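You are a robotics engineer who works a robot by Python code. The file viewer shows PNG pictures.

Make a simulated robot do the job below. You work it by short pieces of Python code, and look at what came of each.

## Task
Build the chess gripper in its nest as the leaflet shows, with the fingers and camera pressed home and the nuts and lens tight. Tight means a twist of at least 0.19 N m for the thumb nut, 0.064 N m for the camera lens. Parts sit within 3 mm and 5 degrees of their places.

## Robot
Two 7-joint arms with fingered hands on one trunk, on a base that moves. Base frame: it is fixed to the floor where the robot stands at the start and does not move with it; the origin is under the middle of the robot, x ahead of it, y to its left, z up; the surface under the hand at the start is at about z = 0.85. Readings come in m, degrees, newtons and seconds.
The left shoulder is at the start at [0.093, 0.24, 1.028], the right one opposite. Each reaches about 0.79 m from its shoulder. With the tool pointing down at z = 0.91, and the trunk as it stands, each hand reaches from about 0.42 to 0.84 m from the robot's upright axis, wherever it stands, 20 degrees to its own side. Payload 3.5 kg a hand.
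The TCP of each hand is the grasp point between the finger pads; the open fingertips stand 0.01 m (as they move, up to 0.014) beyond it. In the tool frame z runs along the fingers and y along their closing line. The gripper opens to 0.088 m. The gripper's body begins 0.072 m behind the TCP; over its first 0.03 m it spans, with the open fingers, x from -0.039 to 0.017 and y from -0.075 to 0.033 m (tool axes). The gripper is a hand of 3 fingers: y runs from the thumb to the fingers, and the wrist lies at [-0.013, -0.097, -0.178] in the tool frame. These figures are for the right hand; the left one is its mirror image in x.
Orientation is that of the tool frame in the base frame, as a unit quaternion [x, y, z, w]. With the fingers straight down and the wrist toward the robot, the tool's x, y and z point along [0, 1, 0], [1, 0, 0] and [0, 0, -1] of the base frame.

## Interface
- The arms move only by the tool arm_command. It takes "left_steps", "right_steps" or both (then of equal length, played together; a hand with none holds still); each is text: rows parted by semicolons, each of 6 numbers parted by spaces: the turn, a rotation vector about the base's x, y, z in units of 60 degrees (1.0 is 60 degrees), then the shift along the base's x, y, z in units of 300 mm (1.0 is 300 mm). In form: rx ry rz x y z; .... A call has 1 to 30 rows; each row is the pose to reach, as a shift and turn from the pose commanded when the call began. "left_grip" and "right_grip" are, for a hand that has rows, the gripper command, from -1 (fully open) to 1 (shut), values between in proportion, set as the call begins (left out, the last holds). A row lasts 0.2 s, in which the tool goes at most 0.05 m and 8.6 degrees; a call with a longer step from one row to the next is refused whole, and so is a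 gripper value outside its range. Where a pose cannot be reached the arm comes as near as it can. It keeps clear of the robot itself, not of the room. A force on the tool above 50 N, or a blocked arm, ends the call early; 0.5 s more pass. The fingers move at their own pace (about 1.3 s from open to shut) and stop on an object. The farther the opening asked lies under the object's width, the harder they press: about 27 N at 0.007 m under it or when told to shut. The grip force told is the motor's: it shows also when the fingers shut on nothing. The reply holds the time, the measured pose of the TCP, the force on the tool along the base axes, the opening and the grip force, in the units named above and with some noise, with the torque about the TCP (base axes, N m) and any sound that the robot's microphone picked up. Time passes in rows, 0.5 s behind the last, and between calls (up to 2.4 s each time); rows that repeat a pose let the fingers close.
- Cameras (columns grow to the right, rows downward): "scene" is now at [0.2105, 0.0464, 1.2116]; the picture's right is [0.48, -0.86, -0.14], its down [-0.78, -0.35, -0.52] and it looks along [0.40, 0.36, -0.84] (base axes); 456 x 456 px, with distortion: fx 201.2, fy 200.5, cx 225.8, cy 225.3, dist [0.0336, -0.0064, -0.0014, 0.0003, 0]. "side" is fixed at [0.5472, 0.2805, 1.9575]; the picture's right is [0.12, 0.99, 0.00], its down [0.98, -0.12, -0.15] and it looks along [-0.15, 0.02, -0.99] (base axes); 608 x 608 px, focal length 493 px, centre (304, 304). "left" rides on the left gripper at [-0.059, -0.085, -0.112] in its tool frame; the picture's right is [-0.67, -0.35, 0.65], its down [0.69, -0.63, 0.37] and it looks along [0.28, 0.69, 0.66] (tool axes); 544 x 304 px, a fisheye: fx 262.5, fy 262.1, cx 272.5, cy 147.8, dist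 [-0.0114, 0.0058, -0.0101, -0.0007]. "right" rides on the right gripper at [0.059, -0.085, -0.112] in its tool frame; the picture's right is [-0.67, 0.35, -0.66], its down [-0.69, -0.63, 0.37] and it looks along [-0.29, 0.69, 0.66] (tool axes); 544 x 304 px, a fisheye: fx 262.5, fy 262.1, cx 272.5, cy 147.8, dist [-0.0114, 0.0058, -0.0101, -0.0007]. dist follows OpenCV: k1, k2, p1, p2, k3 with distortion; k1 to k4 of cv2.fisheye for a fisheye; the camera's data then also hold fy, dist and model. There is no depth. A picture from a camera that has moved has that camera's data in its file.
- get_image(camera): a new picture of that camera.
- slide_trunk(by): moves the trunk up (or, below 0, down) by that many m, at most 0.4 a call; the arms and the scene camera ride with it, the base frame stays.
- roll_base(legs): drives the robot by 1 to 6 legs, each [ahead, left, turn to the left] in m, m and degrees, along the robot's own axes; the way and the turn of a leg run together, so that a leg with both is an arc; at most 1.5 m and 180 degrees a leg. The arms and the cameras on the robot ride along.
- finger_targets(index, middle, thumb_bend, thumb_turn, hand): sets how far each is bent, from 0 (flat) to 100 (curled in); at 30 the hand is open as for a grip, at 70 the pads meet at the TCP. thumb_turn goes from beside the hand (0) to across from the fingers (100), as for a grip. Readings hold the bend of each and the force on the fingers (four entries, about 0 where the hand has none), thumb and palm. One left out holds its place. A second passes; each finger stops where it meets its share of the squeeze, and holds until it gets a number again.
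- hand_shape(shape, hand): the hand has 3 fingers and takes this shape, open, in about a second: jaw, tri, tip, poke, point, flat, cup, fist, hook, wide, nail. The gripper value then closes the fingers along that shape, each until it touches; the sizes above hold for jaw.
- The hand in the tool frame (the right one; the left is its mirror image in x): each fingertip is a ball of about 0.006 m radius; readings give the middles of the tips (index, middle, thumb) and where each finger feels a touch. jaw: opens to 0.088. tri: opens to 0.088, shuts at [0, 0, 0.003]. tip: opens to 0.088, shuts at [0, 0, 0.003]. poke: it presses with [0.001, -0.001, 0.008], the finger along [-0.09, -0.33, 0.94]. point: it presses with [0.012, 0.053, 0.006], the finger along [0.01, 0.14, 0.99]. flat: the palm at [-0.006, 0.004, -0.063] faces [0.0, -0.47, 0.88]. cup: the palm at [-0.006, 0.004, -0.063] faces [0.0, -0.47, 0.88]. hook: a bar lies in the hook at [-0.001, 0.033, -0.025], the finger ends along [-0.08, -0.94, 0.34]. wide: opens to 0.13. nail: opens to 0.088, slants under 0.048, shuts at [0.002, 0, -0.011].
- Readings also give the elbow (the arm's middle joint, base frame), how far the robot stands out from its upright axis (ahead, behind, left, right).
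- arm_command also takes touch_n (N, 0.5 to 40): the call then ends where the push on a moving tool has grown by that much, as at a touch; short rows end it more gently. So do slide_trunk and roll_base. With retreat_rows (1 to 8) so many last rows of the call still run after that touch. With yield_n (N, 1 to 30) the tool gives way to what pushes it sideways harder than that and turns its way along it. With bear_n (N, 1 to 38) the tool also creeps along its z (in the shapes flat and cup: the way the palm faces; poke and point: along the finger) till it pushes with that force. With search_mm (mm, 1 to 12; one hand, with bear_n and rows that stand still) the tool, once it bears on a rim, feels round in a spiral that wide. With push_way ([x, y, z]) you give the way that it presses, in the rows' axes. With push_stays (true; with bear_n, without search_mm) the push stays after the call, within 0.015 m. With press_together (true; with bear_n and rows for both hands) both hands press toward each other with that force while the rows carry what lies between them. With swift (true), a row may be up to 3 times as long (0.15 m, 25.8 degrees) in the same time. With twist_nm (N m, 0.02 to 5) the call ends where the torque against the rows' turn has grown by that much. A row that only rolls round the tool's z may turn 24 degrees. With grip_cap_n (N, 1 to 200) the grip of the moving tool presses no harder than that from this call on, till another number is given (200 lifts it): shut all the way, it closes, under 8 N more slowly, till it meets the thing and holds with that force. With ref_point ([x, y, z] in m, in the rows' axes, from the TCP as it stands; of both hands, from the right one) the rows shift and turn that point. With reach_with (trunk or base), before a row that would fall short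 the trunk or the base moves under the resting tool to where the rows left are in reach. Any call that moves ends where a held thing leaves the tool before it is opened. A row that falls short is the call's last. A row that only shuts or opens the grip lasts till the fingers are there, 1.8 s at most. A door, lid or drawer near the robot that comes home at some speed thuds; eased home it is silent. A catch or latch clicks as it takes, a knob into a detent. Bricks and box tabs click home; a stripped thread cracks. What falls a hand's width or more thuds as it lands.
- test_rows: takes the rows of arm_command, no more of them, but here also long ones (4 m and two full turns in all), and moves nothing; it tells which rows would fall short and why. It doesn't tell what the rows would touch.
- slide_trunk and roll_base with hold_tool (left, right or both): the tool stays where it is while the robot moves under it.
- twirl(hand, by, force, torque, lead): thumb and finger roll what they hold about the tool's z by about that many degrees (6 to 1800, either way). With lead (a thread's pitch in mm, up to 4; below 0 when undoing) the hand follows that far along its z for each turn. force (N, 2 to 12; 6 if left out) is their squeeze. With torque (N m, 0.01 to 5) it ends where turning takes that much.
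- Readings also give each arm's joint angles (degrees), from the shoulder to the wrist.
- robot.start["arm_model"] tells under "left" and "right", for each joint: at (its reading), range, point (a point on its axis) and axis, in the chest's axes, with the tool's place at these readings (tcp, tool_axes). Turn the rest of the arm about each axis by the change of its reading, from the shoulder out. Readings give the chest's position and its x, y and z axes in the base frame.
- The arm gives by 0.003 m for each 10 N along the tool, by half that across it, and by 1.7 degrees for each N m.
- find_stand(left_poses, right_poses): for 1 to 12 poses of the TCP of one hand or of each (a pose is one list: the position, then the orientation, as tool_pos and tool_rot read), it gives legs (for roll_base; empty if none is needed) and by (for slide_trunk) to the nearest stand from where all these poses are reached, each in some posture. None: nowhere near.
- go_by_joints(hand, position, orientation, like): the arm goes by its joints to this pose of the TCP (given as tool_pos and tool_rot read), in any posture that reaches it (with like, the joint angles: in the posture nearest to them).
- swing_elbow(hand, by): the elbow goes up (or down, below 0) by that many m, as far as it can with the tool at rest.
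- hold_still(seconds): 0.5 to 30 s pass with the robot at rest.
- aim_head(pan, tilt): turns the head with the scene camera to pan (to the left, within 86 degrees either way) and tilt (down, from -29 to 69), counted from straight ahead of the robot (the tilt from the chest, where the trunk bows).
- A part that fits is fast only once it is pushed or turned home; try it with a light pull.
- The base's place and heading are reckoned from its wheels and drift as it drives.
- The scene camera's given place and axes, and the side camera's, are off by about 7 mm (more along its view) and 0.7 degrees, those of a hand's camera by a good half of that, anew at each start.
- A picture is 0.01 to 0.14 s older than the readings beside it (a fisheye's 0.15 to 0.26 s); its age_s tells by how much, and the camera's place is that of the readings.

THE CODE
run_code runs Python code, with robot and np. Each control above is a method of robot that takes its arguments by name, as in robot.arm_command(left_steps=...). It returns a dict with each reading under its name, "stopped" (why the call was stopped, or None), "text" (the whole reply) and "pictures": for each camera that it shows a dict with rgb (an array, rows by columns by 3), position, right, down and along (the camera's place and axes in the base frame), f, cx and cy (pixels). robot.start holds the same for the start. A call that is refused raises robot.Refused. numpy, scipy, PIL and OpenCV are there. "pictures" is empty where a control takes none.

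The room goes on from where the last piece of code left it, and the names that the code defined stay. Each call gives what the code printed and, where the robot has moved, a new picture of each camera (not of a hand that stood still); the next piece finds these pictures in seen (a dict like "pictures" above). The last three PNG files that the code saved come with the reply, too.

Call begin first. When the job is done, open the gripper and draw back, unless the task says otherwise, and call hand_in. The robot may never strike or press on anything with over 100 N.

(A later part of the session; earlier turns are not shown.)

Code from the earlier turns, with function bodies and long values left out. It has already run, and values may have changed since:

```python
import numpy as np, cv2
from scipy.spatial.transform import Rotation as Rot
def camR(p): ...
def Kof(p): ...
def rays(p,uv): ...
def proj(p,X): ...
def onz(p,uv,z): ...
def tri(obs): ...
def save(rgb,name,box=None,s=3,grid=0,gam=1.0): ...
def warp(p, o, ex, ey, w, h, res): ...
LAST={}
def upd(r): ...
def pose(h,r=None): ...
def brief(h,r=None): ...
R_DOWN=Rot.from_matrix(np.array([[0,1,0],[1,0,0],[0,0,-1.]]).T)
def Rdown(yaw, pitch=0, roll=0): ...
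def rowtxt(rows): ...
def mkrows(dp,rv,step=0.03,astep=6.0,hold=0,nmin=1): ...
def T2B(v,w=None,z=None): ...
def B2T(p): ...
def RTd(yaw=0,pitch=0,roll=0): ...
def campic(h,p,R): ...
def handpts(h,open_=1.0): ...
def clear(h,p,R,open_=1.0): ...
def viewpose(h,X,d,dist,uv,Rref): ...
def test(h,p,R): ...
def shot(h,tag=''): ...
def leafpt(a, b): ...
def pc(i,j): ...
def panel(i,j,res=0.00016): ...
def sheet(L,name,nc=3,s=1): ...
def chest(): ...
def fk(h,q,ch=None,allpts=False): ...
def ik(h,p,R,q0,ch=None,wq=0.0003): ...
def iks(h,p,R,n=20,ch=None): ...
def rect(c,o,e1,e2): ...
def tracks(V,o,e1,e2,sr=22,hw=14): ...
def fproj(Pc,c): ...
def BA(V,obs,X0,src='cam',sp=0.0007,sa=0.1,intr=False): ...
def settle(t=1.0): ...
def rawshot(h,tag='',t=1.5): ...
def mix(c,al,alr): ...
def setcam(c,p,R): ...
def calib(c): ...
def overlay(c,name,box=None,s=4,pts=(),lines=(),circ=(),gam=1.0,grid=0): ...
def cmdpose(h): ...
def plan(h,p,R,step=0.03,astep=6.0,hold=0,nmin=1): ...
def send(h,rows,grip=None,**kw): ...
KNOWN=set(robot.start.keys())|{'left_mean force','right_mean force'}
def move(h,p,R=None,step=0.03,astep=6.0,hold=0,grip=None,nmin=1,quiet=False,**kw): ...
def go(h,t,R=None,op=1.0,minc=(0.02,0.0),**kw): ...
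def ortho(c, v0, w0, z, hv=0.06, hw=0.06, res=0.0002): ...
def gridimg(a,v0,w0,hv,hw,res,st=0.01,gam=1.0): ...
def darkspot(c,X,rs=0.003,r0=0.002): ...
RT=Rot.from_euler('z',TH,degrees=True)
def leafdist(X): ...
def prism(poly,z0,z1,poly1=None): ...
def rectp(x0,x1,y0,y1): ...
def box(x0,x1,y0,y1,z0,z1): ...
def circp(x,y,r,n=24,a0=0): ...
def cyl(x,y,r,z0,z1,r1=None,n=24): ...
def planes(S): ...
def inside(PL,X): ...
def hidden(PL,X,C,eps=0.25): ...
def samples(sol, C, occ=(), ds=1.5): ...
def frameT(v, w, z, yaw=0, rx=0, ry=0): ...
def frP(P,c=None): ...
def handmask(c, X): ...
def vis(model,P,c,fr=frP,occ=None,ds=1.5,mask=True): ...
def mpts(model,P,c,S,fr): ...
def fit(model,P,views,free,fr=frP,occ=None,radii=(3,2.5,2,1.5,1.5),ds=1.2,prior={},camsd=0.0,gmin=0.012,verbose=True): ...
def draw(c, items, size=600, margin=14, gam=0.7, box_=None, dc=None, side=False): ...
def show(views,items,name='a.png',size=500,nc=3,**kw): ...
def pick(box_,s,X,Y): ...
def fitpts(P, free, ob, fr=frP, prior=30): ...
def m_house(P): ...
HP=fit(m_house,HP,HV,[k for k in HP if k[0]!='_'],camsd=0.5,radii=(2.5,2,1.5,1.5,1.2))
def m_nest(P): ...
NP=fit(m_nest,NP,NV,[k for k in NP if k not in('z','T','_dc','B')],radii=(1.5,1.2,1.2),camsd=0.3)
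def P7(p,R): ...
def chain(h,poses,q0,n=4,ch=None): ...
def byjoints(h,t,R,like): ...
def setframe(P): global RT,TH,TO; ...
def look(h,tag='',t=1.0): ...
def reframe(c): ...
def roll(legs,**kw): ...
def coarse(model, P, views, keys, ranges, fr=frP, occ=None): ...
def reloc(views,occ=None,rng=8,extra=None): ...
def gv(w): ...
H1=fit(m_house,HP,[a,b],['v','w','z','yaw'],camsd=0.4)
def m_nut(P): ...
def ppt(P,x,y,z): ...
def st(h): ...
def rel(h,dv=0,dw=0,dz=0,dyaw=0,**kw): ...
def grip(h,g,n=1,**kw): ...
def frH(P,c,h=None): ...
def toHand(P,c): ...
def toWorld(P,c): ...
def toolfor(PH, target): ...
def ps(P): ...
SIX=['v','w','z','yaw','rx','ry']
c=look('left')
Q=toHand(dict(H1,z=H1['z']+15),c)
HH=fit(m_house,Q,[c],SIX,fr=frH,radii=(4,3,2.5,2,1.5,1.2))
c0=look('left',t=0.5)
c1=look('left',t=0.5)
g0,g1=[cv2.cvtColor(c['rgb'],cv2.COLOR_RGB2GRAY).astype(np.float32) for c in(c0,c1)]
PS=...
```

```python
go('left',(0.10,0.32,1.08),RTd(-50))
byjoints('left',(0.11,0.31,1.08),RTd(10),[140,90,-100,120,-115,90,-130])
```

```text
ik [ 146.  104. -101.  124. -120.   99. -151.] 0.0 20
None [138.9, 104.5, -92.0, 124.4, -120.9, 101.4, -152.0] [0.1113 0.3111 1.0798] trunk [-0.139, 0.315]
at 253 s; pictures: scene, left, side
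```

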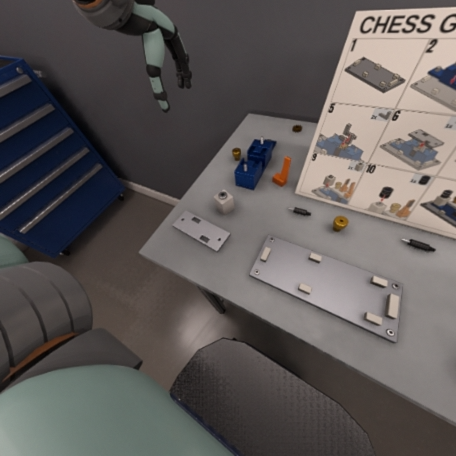

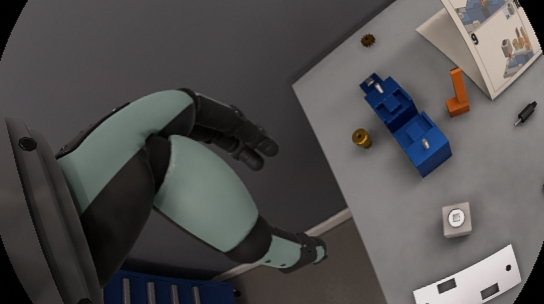

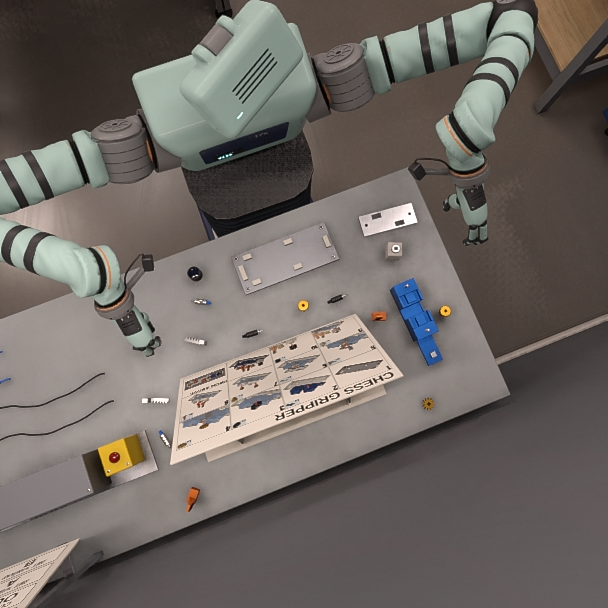

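```python
go('left',(0.22,0.31,0.97),RTd(2.5)); a=look('left')
go('left',(0.258,0.225,0.95),RTd(2.5),grip=gv(0.062)); b=look('left')
H1=fit(m_house,H1,[a,b],['v','w','z','yaw'],camsd=0.4)
show([a,b],[(m_house,H1)],size=600); st('left'); print(LAST['left_joint angles'])
```

```text
fit n 2446 med px 0.24 inl 0.81 v=219.81(0.29) w=223.23(0.28) z=849.92(0.30) yaw=-87.77(0.02)
 cam shifts [[0.0, -0.4, -0.3], [-0.0, 0.4, 0.3]]
left T [256.6 224.2 950. ] F [ 0.   0.1 -0.1] M [-0.   -0.01 -0.03] w 0.0613 gf 0.1 ff [0.0, 0.0, 0.1, 0.0, 0.0, 0.0] tips [[-4.5, 37.4, 3.8], [9.2, 37.0, 2.9], [0.0, -38.1, 2.2]]
[120.7, 75.8, -100.8, 104.7, -123.0, 68.7, -133.5]
at 258 s; pictures: scene, left, side, a.png
```

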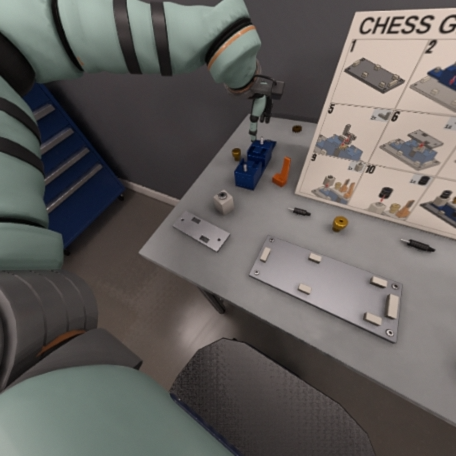

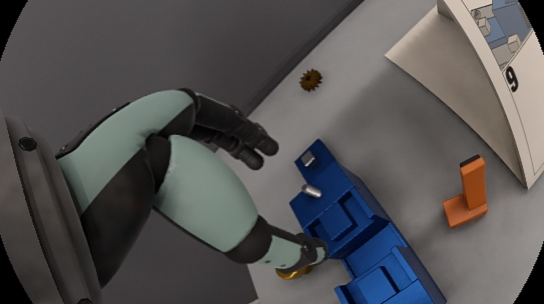

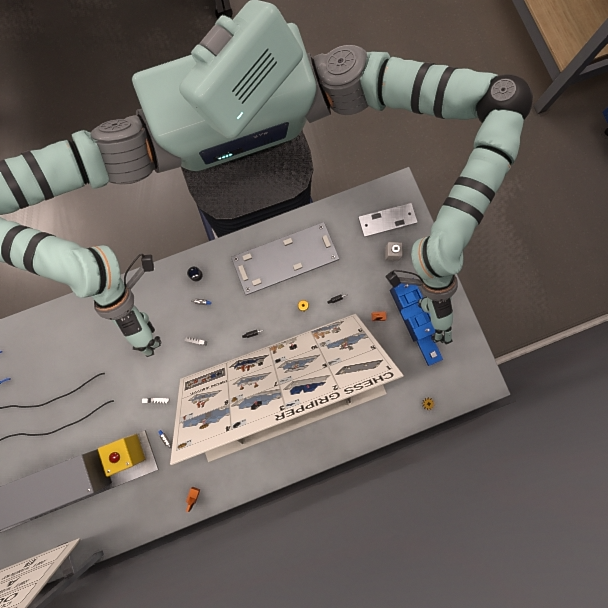

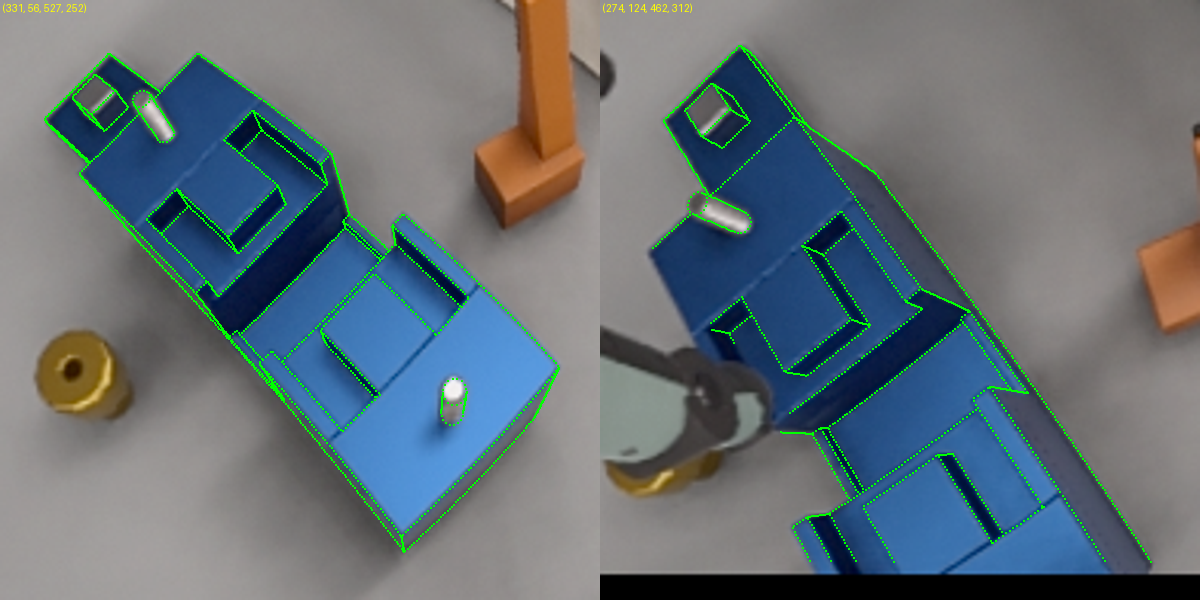

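```python
g=ppt(H1,0,39.3,0); Rg=RTd(H1['yaw']+90)
go('left',(g[0],g[1],0.925),Rg,grip=gv(0.0585),hold=2); settle(0.5); st('left')
r=go('left',(g[0],g[1],0.881),touch_n=3,step=0.01,quiet=False); settle(0.5); st('left')
if not r['stopped']:
    grip('left',1.0); c0=look('left')
    rel('left',dz=12,step=0.004); c=look('left'); st('left')
    Q=toHand(H1,c0); print(ps(Q))
    HH=fit(m_house,Q,[c],SIX,fr=frH,radii=(4,3,2.5,2,1.5,1.2))
    print(ps(toWorld(HH,c))); show([c],[(m_house,HH,frH)],size=700)
```

```text
left T [258.  222.5 924.2] F [ 0.1 -0.1 -0.1] M [ 0.02  0.01 -0.01] w 0.0581 gf 0.1 ff [0.0, 0.0, 0.1, 0.1, 0.1, 0.0] tips [[-4.7, 35.2, 4.2], [8.8, 35.2, 3.0], [0.2, -35.1, 2.8]]
left T [0.2578 0.2252 0.8802] err mm [-1.3  0.5 -0.8] ang 0.1 F [-0.3 -0.2  0.1] w 0.0581 stop: None
left T [257.7 225.3 880.2] F [-0.1  0.  -0.1] M [ 0.03 -0.02 -0.01] w 0.0581 gf 0.1 ff [0.0, 0.1, 0.0, 0.1, 0.0, 0.0] tips [[-4.7, 35.2, 4.2], [8.8, 35.2, 3.0], [0.2, -35.1, 2.8]]
   | left_touch: [[-0.005, 0.0282, 0.0027], [0.0088, 0.0273, 0.0029], [-0.0004, -0.0248, 0.0019]]
left T [257.6 225.5 880.2] F [-0.2  0.1 -0.3] M [-0.   -0.01  0.03] w 0.0413 gf 27.5 ff [16.5, 9.6, 0.0, 0.1, 26.5, 0.0] tips [[-5.8, 30.8, 3.2], [8.6, 30.7, 3.3], [-0.7, -27.4, 2.0]]
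   | left_touch: [[-0.006, 0.0287, 0.0033], [0.0083, 0.0277, 0.0032], [-0.0003, -0.0256, 0.002]]
left T [259.3 224.7 893.3] F [ 0.1  0.1 -6.9] M [ 0.04 -0.24 -0.04] w 0.0404 gf 27.0 ff [15.7, 9.4, 0.1, 0.0, 25.5, 0.0] tips [[-5.8, 30.8, 3.2], [8.6, 30.7, 3.3], [0.4, -28.5, 2.1]]
v=-37.67 w=0.23 z=-30.20 yaw=-90.08 rx=0.13 ry=0.06
fit n 659 med px 0.23 inl 0.84 v=-37.28(0.12) w=0.61(0.06) z=-32.46(0.18) yaw=-90.38(0.04) rx=1.17(0.09) ry=-0.53(0.08)
v=222.33 w=223.61 z=860.47 yaw=-88.10 rx=1.44 ry=-0.60
at 267 s; pictures: scene, left, side, a.png
```

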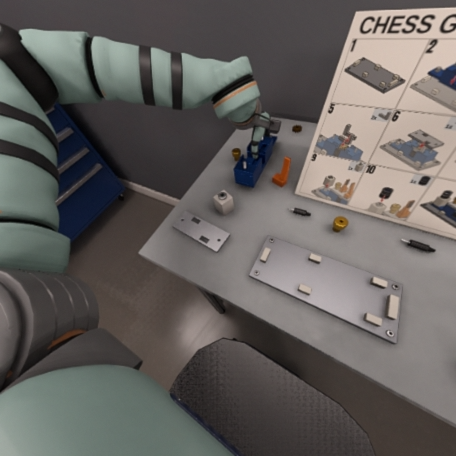

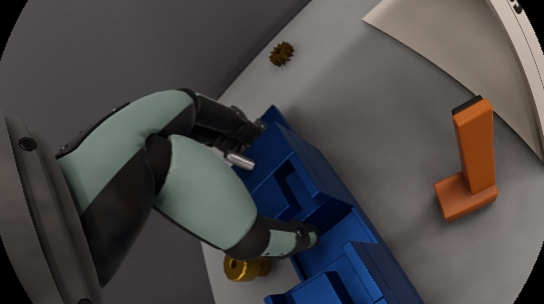

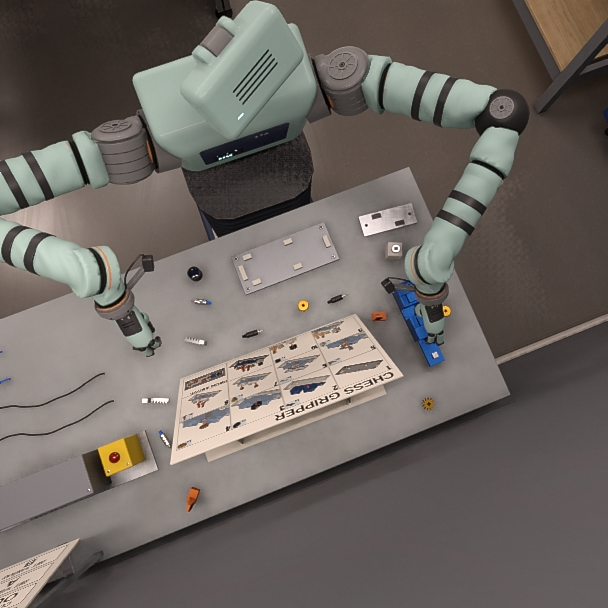

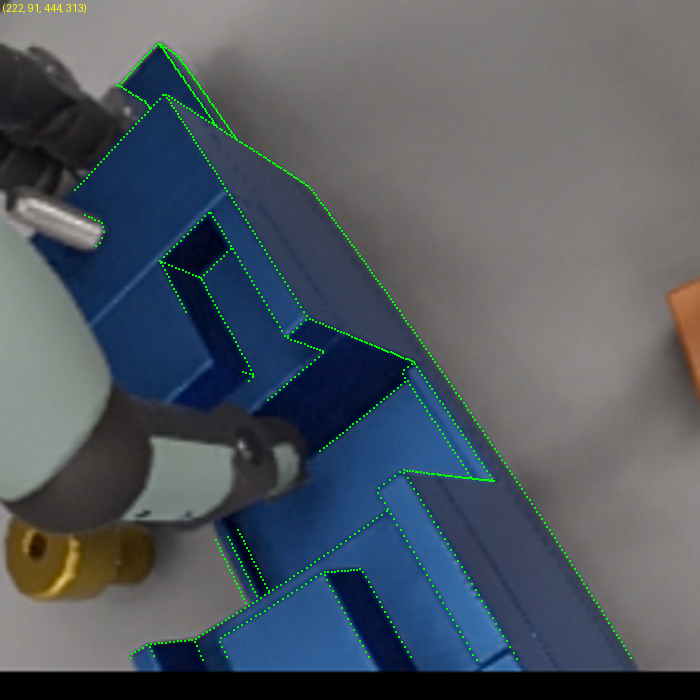

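```python
KNOWN|={'left_touch','right_touch'}
go('left',(0.259,0.2247,0.985),step=0.012)
go('left',(0.13,0.20,0.985),RTd(40),step=0.015,astep=4)
HT=dict(HP,v=0,w=-31,z=858,yaw=0,rx=0,ry=0)
p,R=toolfor(HH,dict(HT,z=858+60)); t=B2T(p); print(t)
go('left',(0.03,0.06,0.975),R,step=0.015,astep=4)
go('left',t,R,step=0.012)
c=look('left'); st('left'); print(LAST['left_joint angles'])
HH=fit(m_house,HH,[c],SIX,fr=frH,radii=(3,2,1.5,1.2)); HW=toWorld(HH,c); print(ps(HW))
def solids_in(model,P,P2):
    # solids of (model,P) in the part frame of P2 (both in the nest frame)
    o,R=frP(P); o2,R2=frP(P2)
    return [R2.inv().apply(o+R.apply(S*1e-3)-o2)*1e3 for S in model(P)]
oc=lambda P:solids_in(m_house,HW,P)
Pn=fit(m_nest,NP,[c],['v','w','yaw'],occ=oc)
show([c],[(m_house,HH,frH),(m_nest,Pn,frP,oc)],size=1200,box_=(144,0,544,304))
```

```text
[0.0007 0.0069 0.9497]
left T [ -0.5   6.2 949.6] F [ 0.2 -0.  -7.3] M [ 0.22 -0.   -0.04] w 0.0395 gf 26.9 ff [16.7, 9.5, 0.1, 0.0, 26.4, 0.0] tips [[-5.0, 31.7, 4.1], [8.6, 30.7, 3.3], [-0.9, -27.6, 3.3]]
[130.4, 27.1, -86.7, 106.7, -111.0, 139.1, -39.3]
fit n 547 med px 0.28 inl 0.76 v=-36.98(0.16) w=-0.29(0.10) z=-33.75(0.23) yaw=-89.67(0.06) rx=2.64(0.11) ry=-0.11(0.12)
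v=-1.06 w=-31.10 z=916.34 yaw=0.64 rx=1.69 ry=0.64
fit n 649 med px 0.25 inl 0.81 v=-1.31(0.03) w=-1.06(0.10) yaw=0.25(0.03)
at 277 s; pictures: scene, left, side, a.png
```

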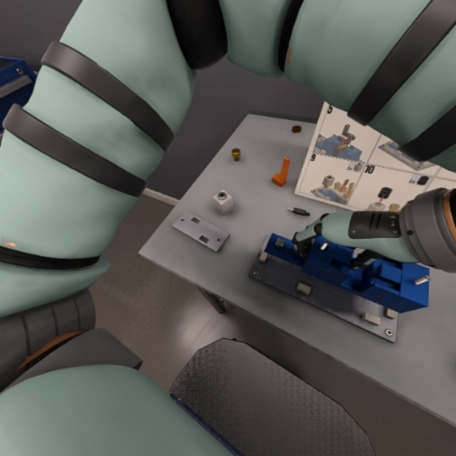

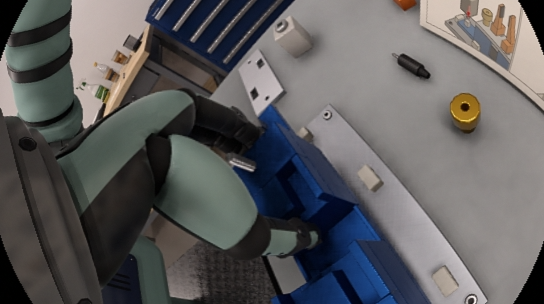

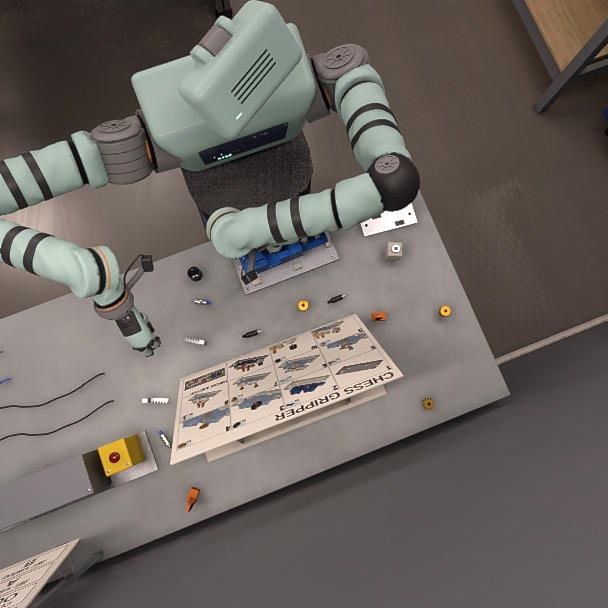

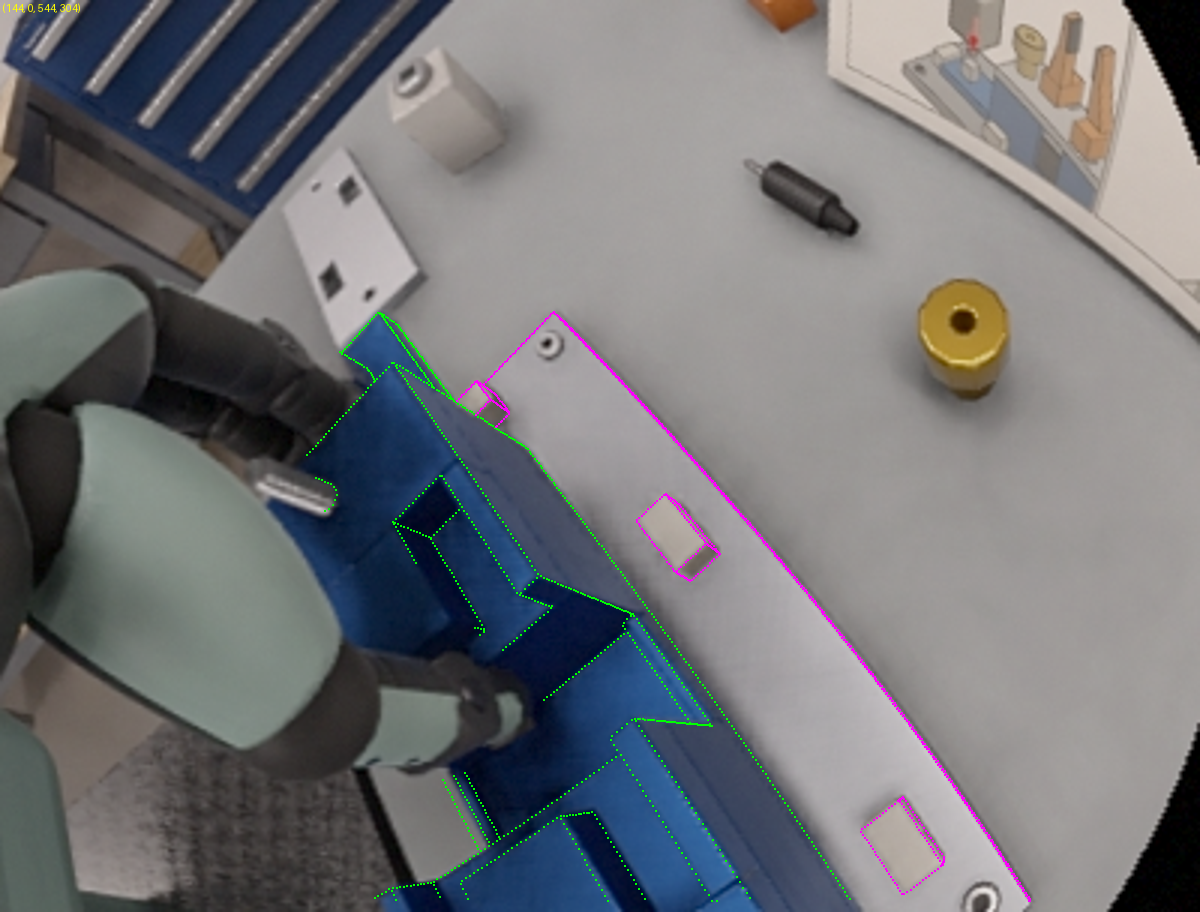

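```python
def correct(h,PW,target,**kw):
    o,R=frP(PW); o2,R2=frP(target); D=R2*R.inv(); p,Rc=cmdpose(h); kw.setdefault('quiet',True); kw.setdefault('step',0.008); kw.setdefault('astep',3)
    return move(h,o2+D.apply(p-o),D*Rc,**kw)
def tgt(Pn,P,dz=0):
    # pose P (given for a nest at zero) for the nest as seen at Pn
    o,R=frameT(Pn['v'],Pn['w'],0,Pn['yaw']); t=B2T(o+R.apply([P['v']*1e-3,P['w']*1e-3,0]))*1000
    return dict(P,v=t[0],w=t[1],z=P['z']+dz+Pn['z']-850,yaw=P['yaw']+Pn['yaw'])
def chk():
    global HH,HW,Pn,c
    c=look('left',t=0.8); HH=fit(m_house,HH,[c],SIX,fr=frH,radii=(3,2,1.5,1.2),verbose=False); HW=toWorld(HH,c)
    oc=lambda P:solids_in(m_house,HW,P)
    Pn=fit(m_nest,NP,[c],['v','w','yaw','z'],occ=oc,prior={'z':0.5},verbose=False)
    print('hand',ps(HH),'\n world',ps(HW),'\n nest',ps(Pn)); return oc
correct('left',HW,tgt(Pn,HT,17)); oc=chk()
correct('left',HW,tgt(Pn,HT,15)); oc=chk(); st('left')
show([c],[(m_house,HH,frH),(m_nest,Pn,frP,oc)],size=1000,box_=(184,44,524,304))
```

```text
hand v=-36.26 w=0.40 z=-35.12 yaw=-90.21 rx=2.96 ry=-0.51 
 world v=-0.05 w=-32.40 z=874.47 yaw=-0.38 rx=0.28 ry=-0.86 
 nest v=-0.08 w=-0.51 z=849.63 yaw=0.31 rx=0.00 ry=0.00
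hand v=-36.26 w=0.29 z=-35.12 yaw=-90.20 rx=2.94 ry=-0.63 
 world v=-0.07 w=-30.70 z=871.98 yaw=0.48 rx=0.17 ry=-0.07 
 nest v=-0.46 w=-0.12 z=849.27 yaw=0.34 rx=0.00 ry=0.00
left T [ -0.1   6.7 905. ] F [ 0.2  0.2 -6.9] M [ 0.22  0.01 -0.01] w 0.0395 gf 27.1 ff [16.5, 10.5, 0.0, 0.1, 27.1, 0.1] tips [[-5.0, 31.7, 4.1], [8.6, 30.7, 3.3], [-0.1, -27.8, 2.2]]
at 281 s; pictures: scene, left, side, a.png
```

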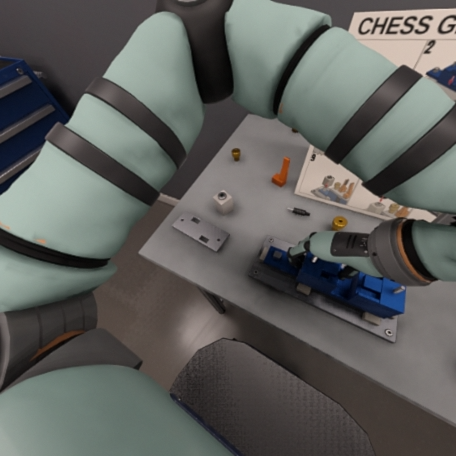

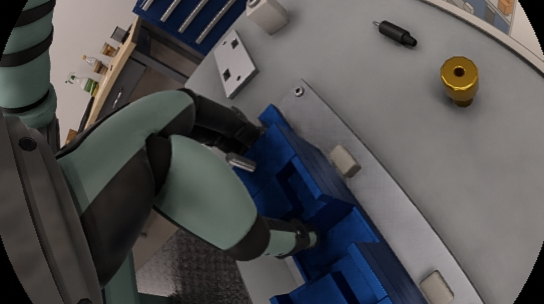

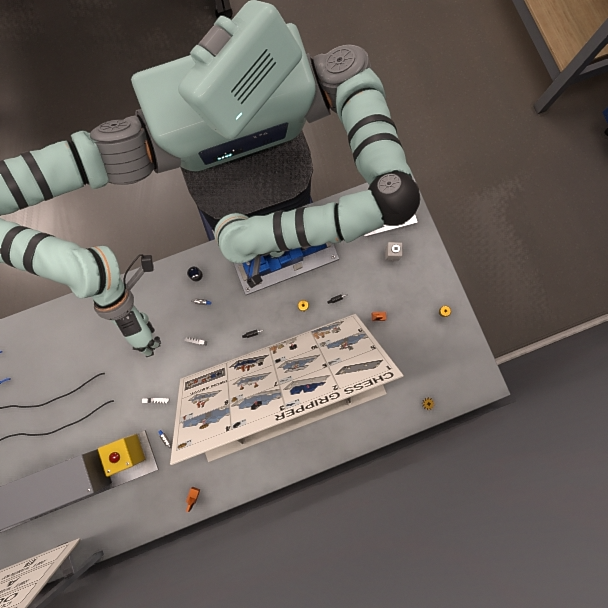

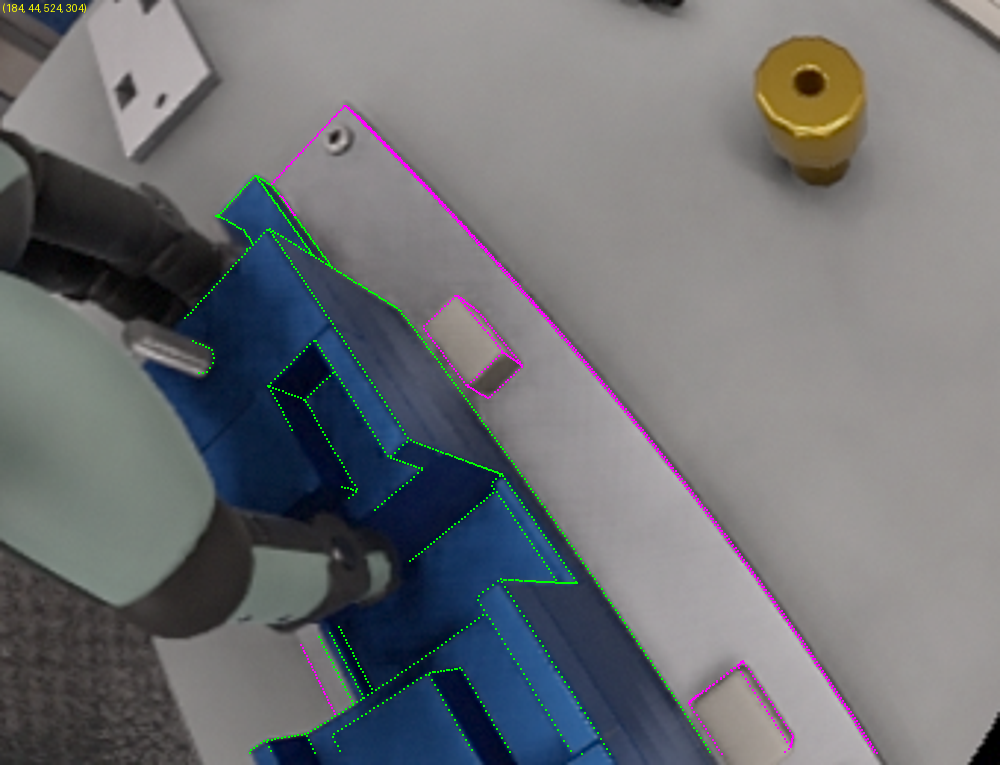

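```python
r=rel('left',dv=-0.3,dw=-0.2,dz=-16,step=0.001,touch_n=3,quiet=False); settle(0.5); st('left'); oc=chk()
```

```text
| stopped in row 5 (left hand): the force on the tool changed by as much as was asked; the commanded pose now lies on the row's line, as far along as the tool got
left T [0.0003 0.0053 0.9035] err mm [ 0.  -2.5 14.3] ang 0.5 F [ 0.6 -1.  -6.5] w 0.0396 stop: stopped in row 5 (left hand): the force on the tool changed by as much as was asked; the commanded pose now lies on the row's line, as far along as the tool got
left T [  0.2   5.1 903.4] F [ 0.7 -0.7 -6.9] M [ 0.26 -0.03 -0.02] w 0.0396 gf 27.0 ff [16.4, 10.2, 0.1, 0.1, 26.7, 0.0] tips [[-5.0, 31.7, 4.1], [8.6, 30.7, 3.3], [-0.1, -27.8, 2.2]]
hand v=-36.36 w=-0.67 z=-34.93 yaw=-90.16 rx=3.01 ry=-1.93 
 world v=-0.17 w=-31.73 z=869.98 yaw=0.54 rx=0.03 ry=-1.04 
 nest v=-0.65 w=-0.09 z=848.97 yaw=-0.25 rx=0.00 ry=0.00
at 284 s; pictures: scene, side
```

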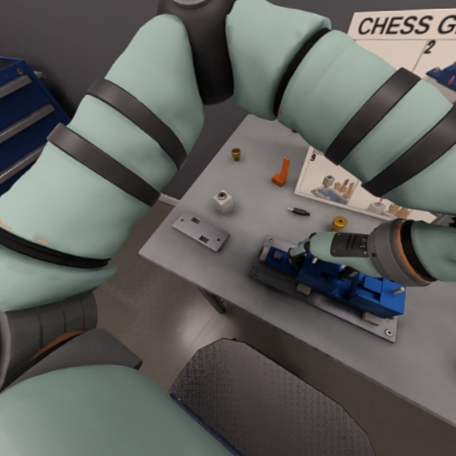

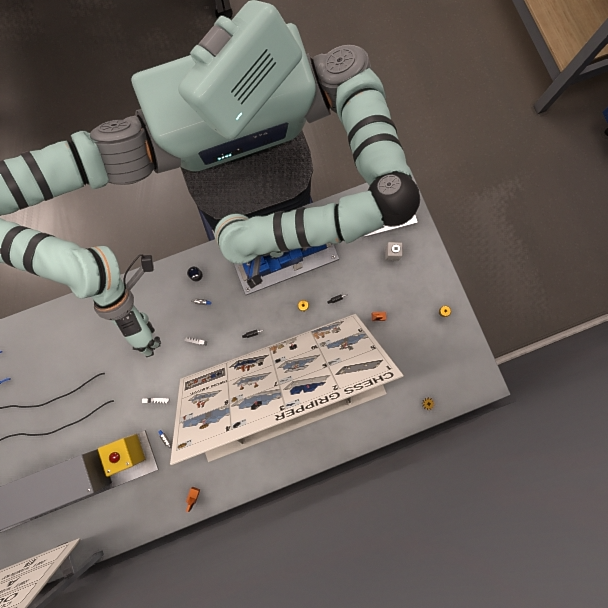

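```python
show([c],[(m_house,HH,frH),(m_nest,Pn,frP,oc)],size=900,box_=(184,44,524,304))
cL=c
for t,y in [((0.0,-0.22,0.96),50),((-0.02,-0.22,0.96),40),((0.03,-0.22,0.96),60)]:
    print(t,y,test('right',T2B(t),RTd(y))[:200])
print(LAST['right_joint angles'],B2T(pose('right')[0]))
```

```text
(0.0, -0.22, 0.96) 50 right hand would fall short: row 4, 5 (row 4: joint 4, 7 at its end (1 is at the shoulder); short by 0.02 m and 8.0 degrees; another posture of the arm reaches the last pose; with reach_with the robot
(-0.02, -0.22, 0.96) 40 right hand would fall short: row 4 (row 4: joint 4 at its end (1 is at the shoulder); short by 0.024 m and 6.0 degrees; the last pose is in reach with the trunk moved by -0.1 m; with reach_with the ro
(0.03, -0.22, 0.96) 60 right hand would fall short: row 4, 5, 6 (row 4: joint 7 at its end (1 is at the shoulder); short by 0.018 m and 10.0 degrees; another posture of the arm reaches the last pose; with reach_with the rob
[143.9, 107.5, -107.8, 132.9, -117.5, 82.9, -149.5] [ 0.0906 -0.3032  1.0193]
at 284 s; pictures: scene, side, a.png
```

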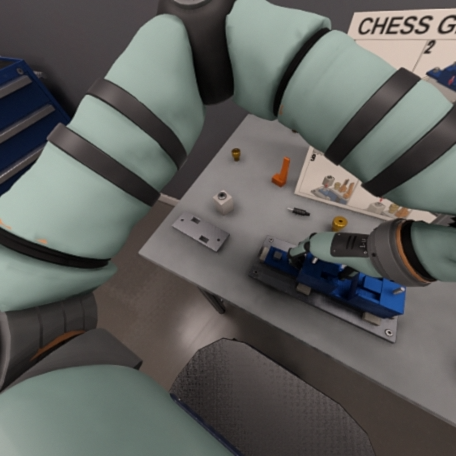

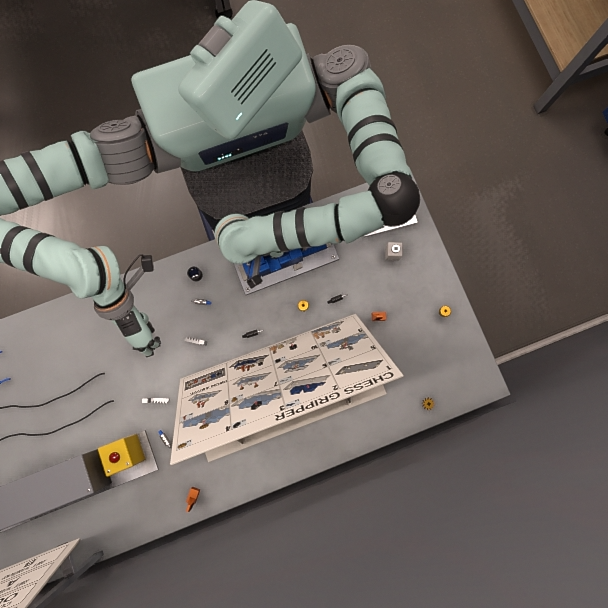

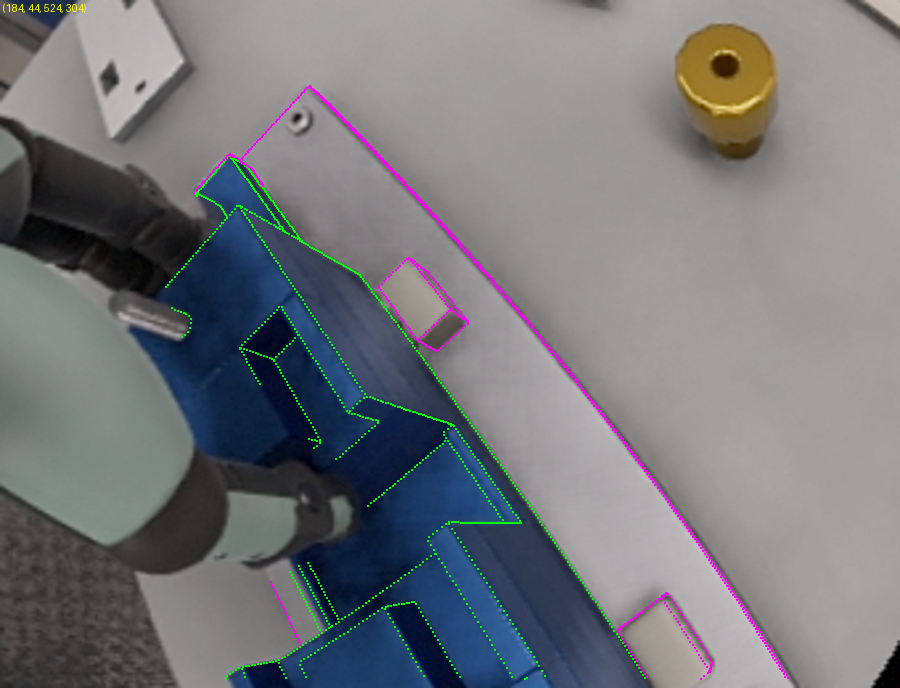

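```python
correct('left',HW,dict(HW,v=HW['v']-0.7,w=HW['w']+0.3,z=HW['z']+2,yaw=HW['yaw']-0.55,rx=0,ry=0)); oc=chk(); st('left')
save(c['rgb'],'a.png',(280,110,480,304),5,0,0.7)
```

```text
hand v=-36.25 w=-0.18 z=-35.25 yaw=-90.00 rx=3.00 ry=-1.01 
 world v=-0.83 w=-30.47 z=871.05 yaw=0.15 rx=-0.02 ry=0.80 
 nest v=-0.56 w=-0.23 z=849.31 yaw=0.28 rx=0.00 ry=0.00
left T [  0.    7.4 904.2] F [ 0.4  0.1 -6.7] M [ 0.18 -0.03  0.03] w 0.0396 gf 27.2 ff [16.5, 10.2, 0.0, 0.0, 26.7, 0.1] tips [[-5.0, 31.7, 4.1], [8.6, 30.7, 3.3], [-0.1, -27.8, 2.2]]
at 285 s; pictures: scene, side, a.png
```

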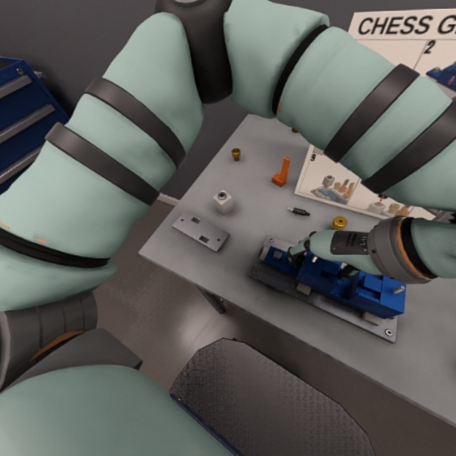

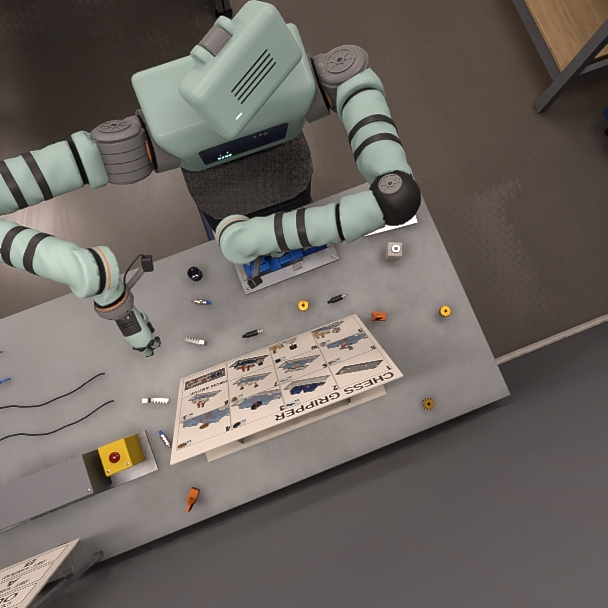

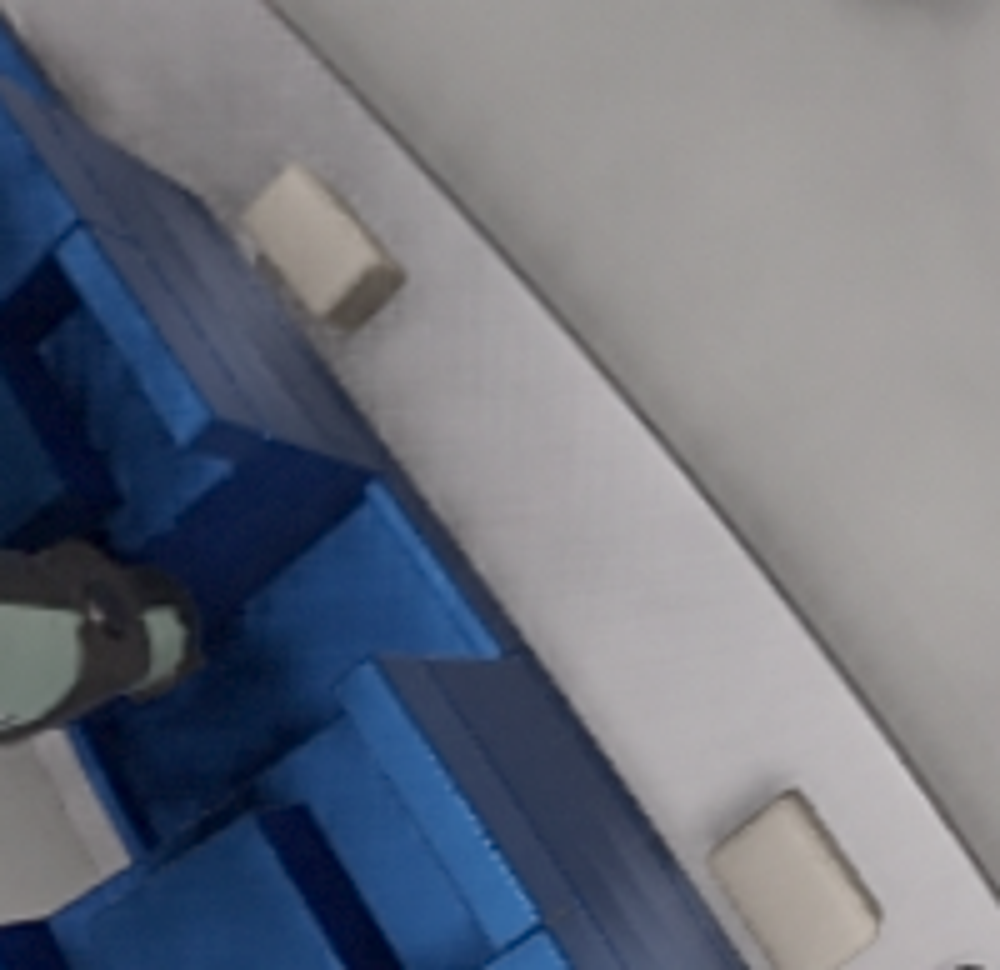

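```python
correct('left',HW,dict(HW,v=HW['v']+0.1,w=HW['w']-0.7,ry=0.1))
r=rel('left',dz=-15,step=0.001,touch_n=3,quiet=False); settle(0.5); st('left'); oc=chk()
```

```text
| stopped in row 4 (left hand): the force on the tool changed by as much as was asked; the commanded pose now lies on the row's line, as far along as the tool got
left T [-0.0019  0.0056  0.9032] err mm [-0.8  0.2 13.4] ang 0.3 F [ 0.8 -1.4 -6.4] w 0.0396 stop: stopped in row 4 (left hand): the force on the tool changed by as much as was asked; the commanded pose now lies on the row's line, as far along as the tool got
left T [ -1.9   5.6 903.2] F [ 0.8 -2.6 -6.4] M [ 0.21 -0.01  0.04] w 0.0396 gf 27.2 ff [15.9, 9.8, 0.0, 0.0, 27.5, 0.0] tips [[-5.0, 31.7, 4.1], [8.6, 30.7, 3.3], [-0.4, -27.8, 2.3]]
hand v=-36.36 w=-0.68 z=-35.15 yaw=-90.00 rx=3.12 ry=-1.74 
 world v=-0.21 w=-32.11 z=869.49 yaw=0.19 rx=0.37 ry=-0.56 
 nest v=-0.95 w=-0.96 z=848.77 yaw=0.32 rx=0.00 ry=0.00
at 288 s; pictures: scene, side
```

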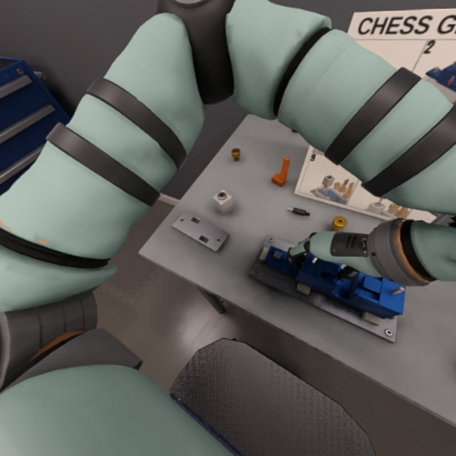

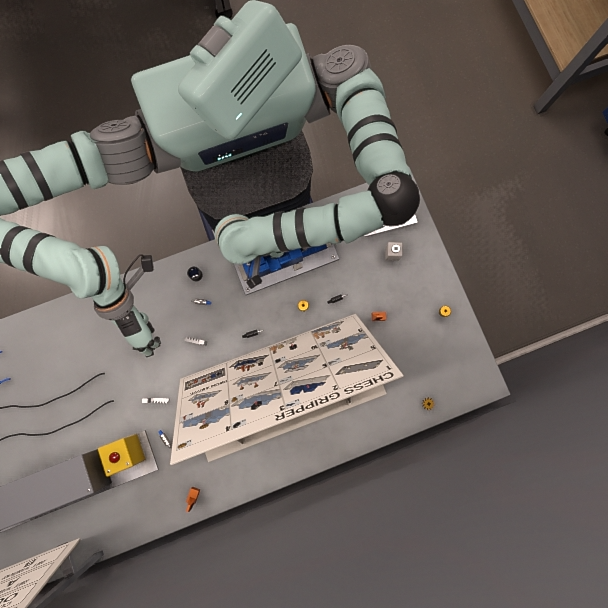

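```python
def FT(h,t=0.5):
    settle(t); return RT.inv().apply(LAST[h+'_mean force']),RT.inv().apply(LAST[h+'_moment'])
def ease(h,depth,F0=0.0,fmax=4.0,k=(0.5,0.3),dz=1.0,nmax=30,lim=0.6):
    z0=pose(h)[0][2]; F,M=FT(h)
    for i in range(nmax):
        d=np.clip(np.where(np.abs(F[:2])>0.3,F[:2],0)*k,-lim,lim)
        rel(h,dv=d[0],dw=d[1],dz=-dz if F[2]-F0<fmax else 0); F,M=FT(h)
        t=B2T(pose(h)[0])*1000; print(i,t.round(1),'F',F.round(1),'M',M.round(2))
        if (z0-pose(h)[0][2])*1000>depth or (F[2]-F0>fmax): break
    return F
ease('left',14,F0=-6.9,fmax=5); oc=chk()
```

```text
0 [ -2.    5.3 902.7] F [ 0.   0.1 -6.2] M [ 0.22 -0.03 -0.02]
1 [  0.8   5.  901.6] F [ 0.  -0.2 -6.7] M [ 0.18 -0.02 -0.01]
2 [  0.1   4.3 901.3] F [-0.  -0.2 -7.2] M [0.21 0.02 0.  ]
3 [ -0.3   4.3 900.9] F [ 0.3 -0.7 -6.7] M [ 0.19 -0.02 -0.01]
4 [ -0.5   6.  898.7] F [ 0.4  0.4 -6.8] M [ 0.23 -0.01  0.02]
5 [  0.1   5.  897.8] F [-0.2 -0.7 -6.7] M [ 0.19  0.   -0.02]
6 [ -0.3   4.1 897.3] F [ 0.3  0.  -7. ] M [ 0.19 -0.01 -0.02]
7 [  0.    4.6 896.9] F [-0.1 -0.7 -6.6] M [ 0.21 -0.    0.01]
8 [ -0.4   5.4 894.9] F [ 0.7 -0.7 -6.3] M [ 0.18 -0.01  0.  ]
9 [ -0.4   5.1 893.8] F [ 0.4 -0.2 -5.8] M [0.1 0.  0. ]
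10 [  1.9   5.2 893. ] F [-0.1  0.2 -4.2] M [0.08 0.02 0.02]
11 [  1.5   5.3 892.9] F [ 1.2 -0.5 -2.4] M [0.07 0.   0.02]
12 [  1.8   5.3 892.7] F [-0.7 -0.2  0.7] M [ 0.08 -0.01  0.  ]
hand v=-36.59 w=0.39 z=-34.36 yaw=-90.15 rx=2.61 ry=-0.84 
 world v=0.66 w=-32.54 z=860.35 yaw=-0.03 rx=-0.53 ry=0.18 
 nest v=-0.07 w=-0.59 z=850.11 yaw=0.28 rx=0.00 ry=0.00
at 301 s; pictures: scene, left, side
```

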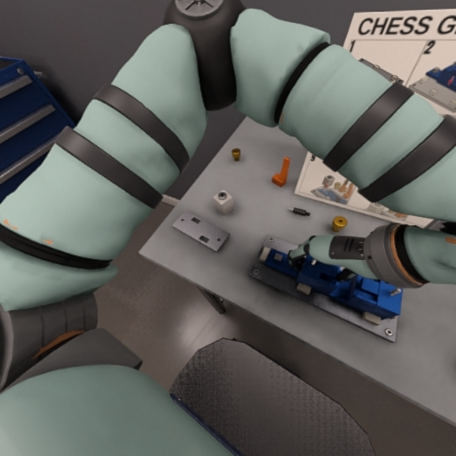

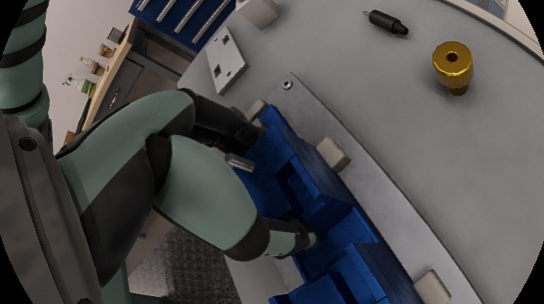

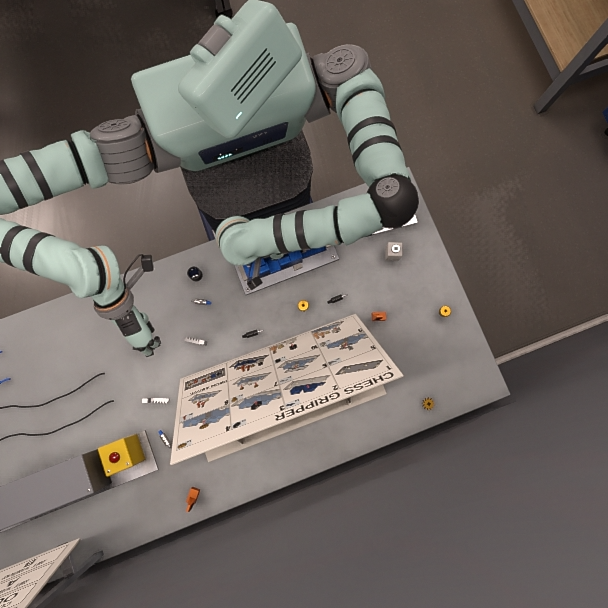

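```python
grip('left',gv(0.058))
r=rel('left',dz=60,step=0.006,touch_n=4,quiet=False)
go('left',(0.03,0.06,0.98),RTd(70)); a=look('left')
go('left',(0.10,0.16,0.97),RTd(20)); b=look('left')
def m_asm(P): return m_house(P)
HN=dict(HP,v=0.3,w=-32,z=858,yaw=0,rx=0,ry=0)
HN=fit(m_house,HN,[a,b],SIX,camsd=0.4,occ=lambda P:solids_in(m_nest,NP,P))
oc=lambda P:solids_in(m_house,HN,P)
Pn=fit(m_nest,NP,[a,b],['v','w','z','yaw'],occ=oc,camsd=0.4)
show([a,b],[(m_house,HN),(m_nest,Pn,frP,oc)],size=700)
```

```text
left T [  2.9   5.5 894.1] F [0.2 0.3 0.3] M [-0.01 -0.02  0.01] w 0.0578 gf 0.0 ff [0.0, 0.1, 0.1, 0.0, 0.1, 0.1] tips [[-5.4, 35.1, 4.3], [9.2, 35.6, 2.7], [-0.9, -35.9, 1.9]]
left T [0.001  0.0037 0.9511] err mm [ 1.1 -0.6  0.9] ang 0.5 F [ 0.1 -0.8 -0.1] w 0.0578 stop: None
fit n 741 med px 0.24 inl 0.84 v=-0.19(0.30) w=-32.97(0.30) z=860.04(0.53) yaw=-0.34(0.05) rx=-0.33(0.13) ry=0.13(0.10)
 cam shifts [[-0.3, -0.0, 0.1], [0.3, 0.0, -0.1]]
fit n 709 med px 0.13 inl 0.87 v=-1.03(0.28) w=-0.65(0.31) z=846.75(0.46) yaw=0.23(0.03)
 cam shifts [[-0.1, -0.8, -0.1], [0.1, 0.8, 0.2]]
at 313 s; pictures: scene, left, side, a.png
```

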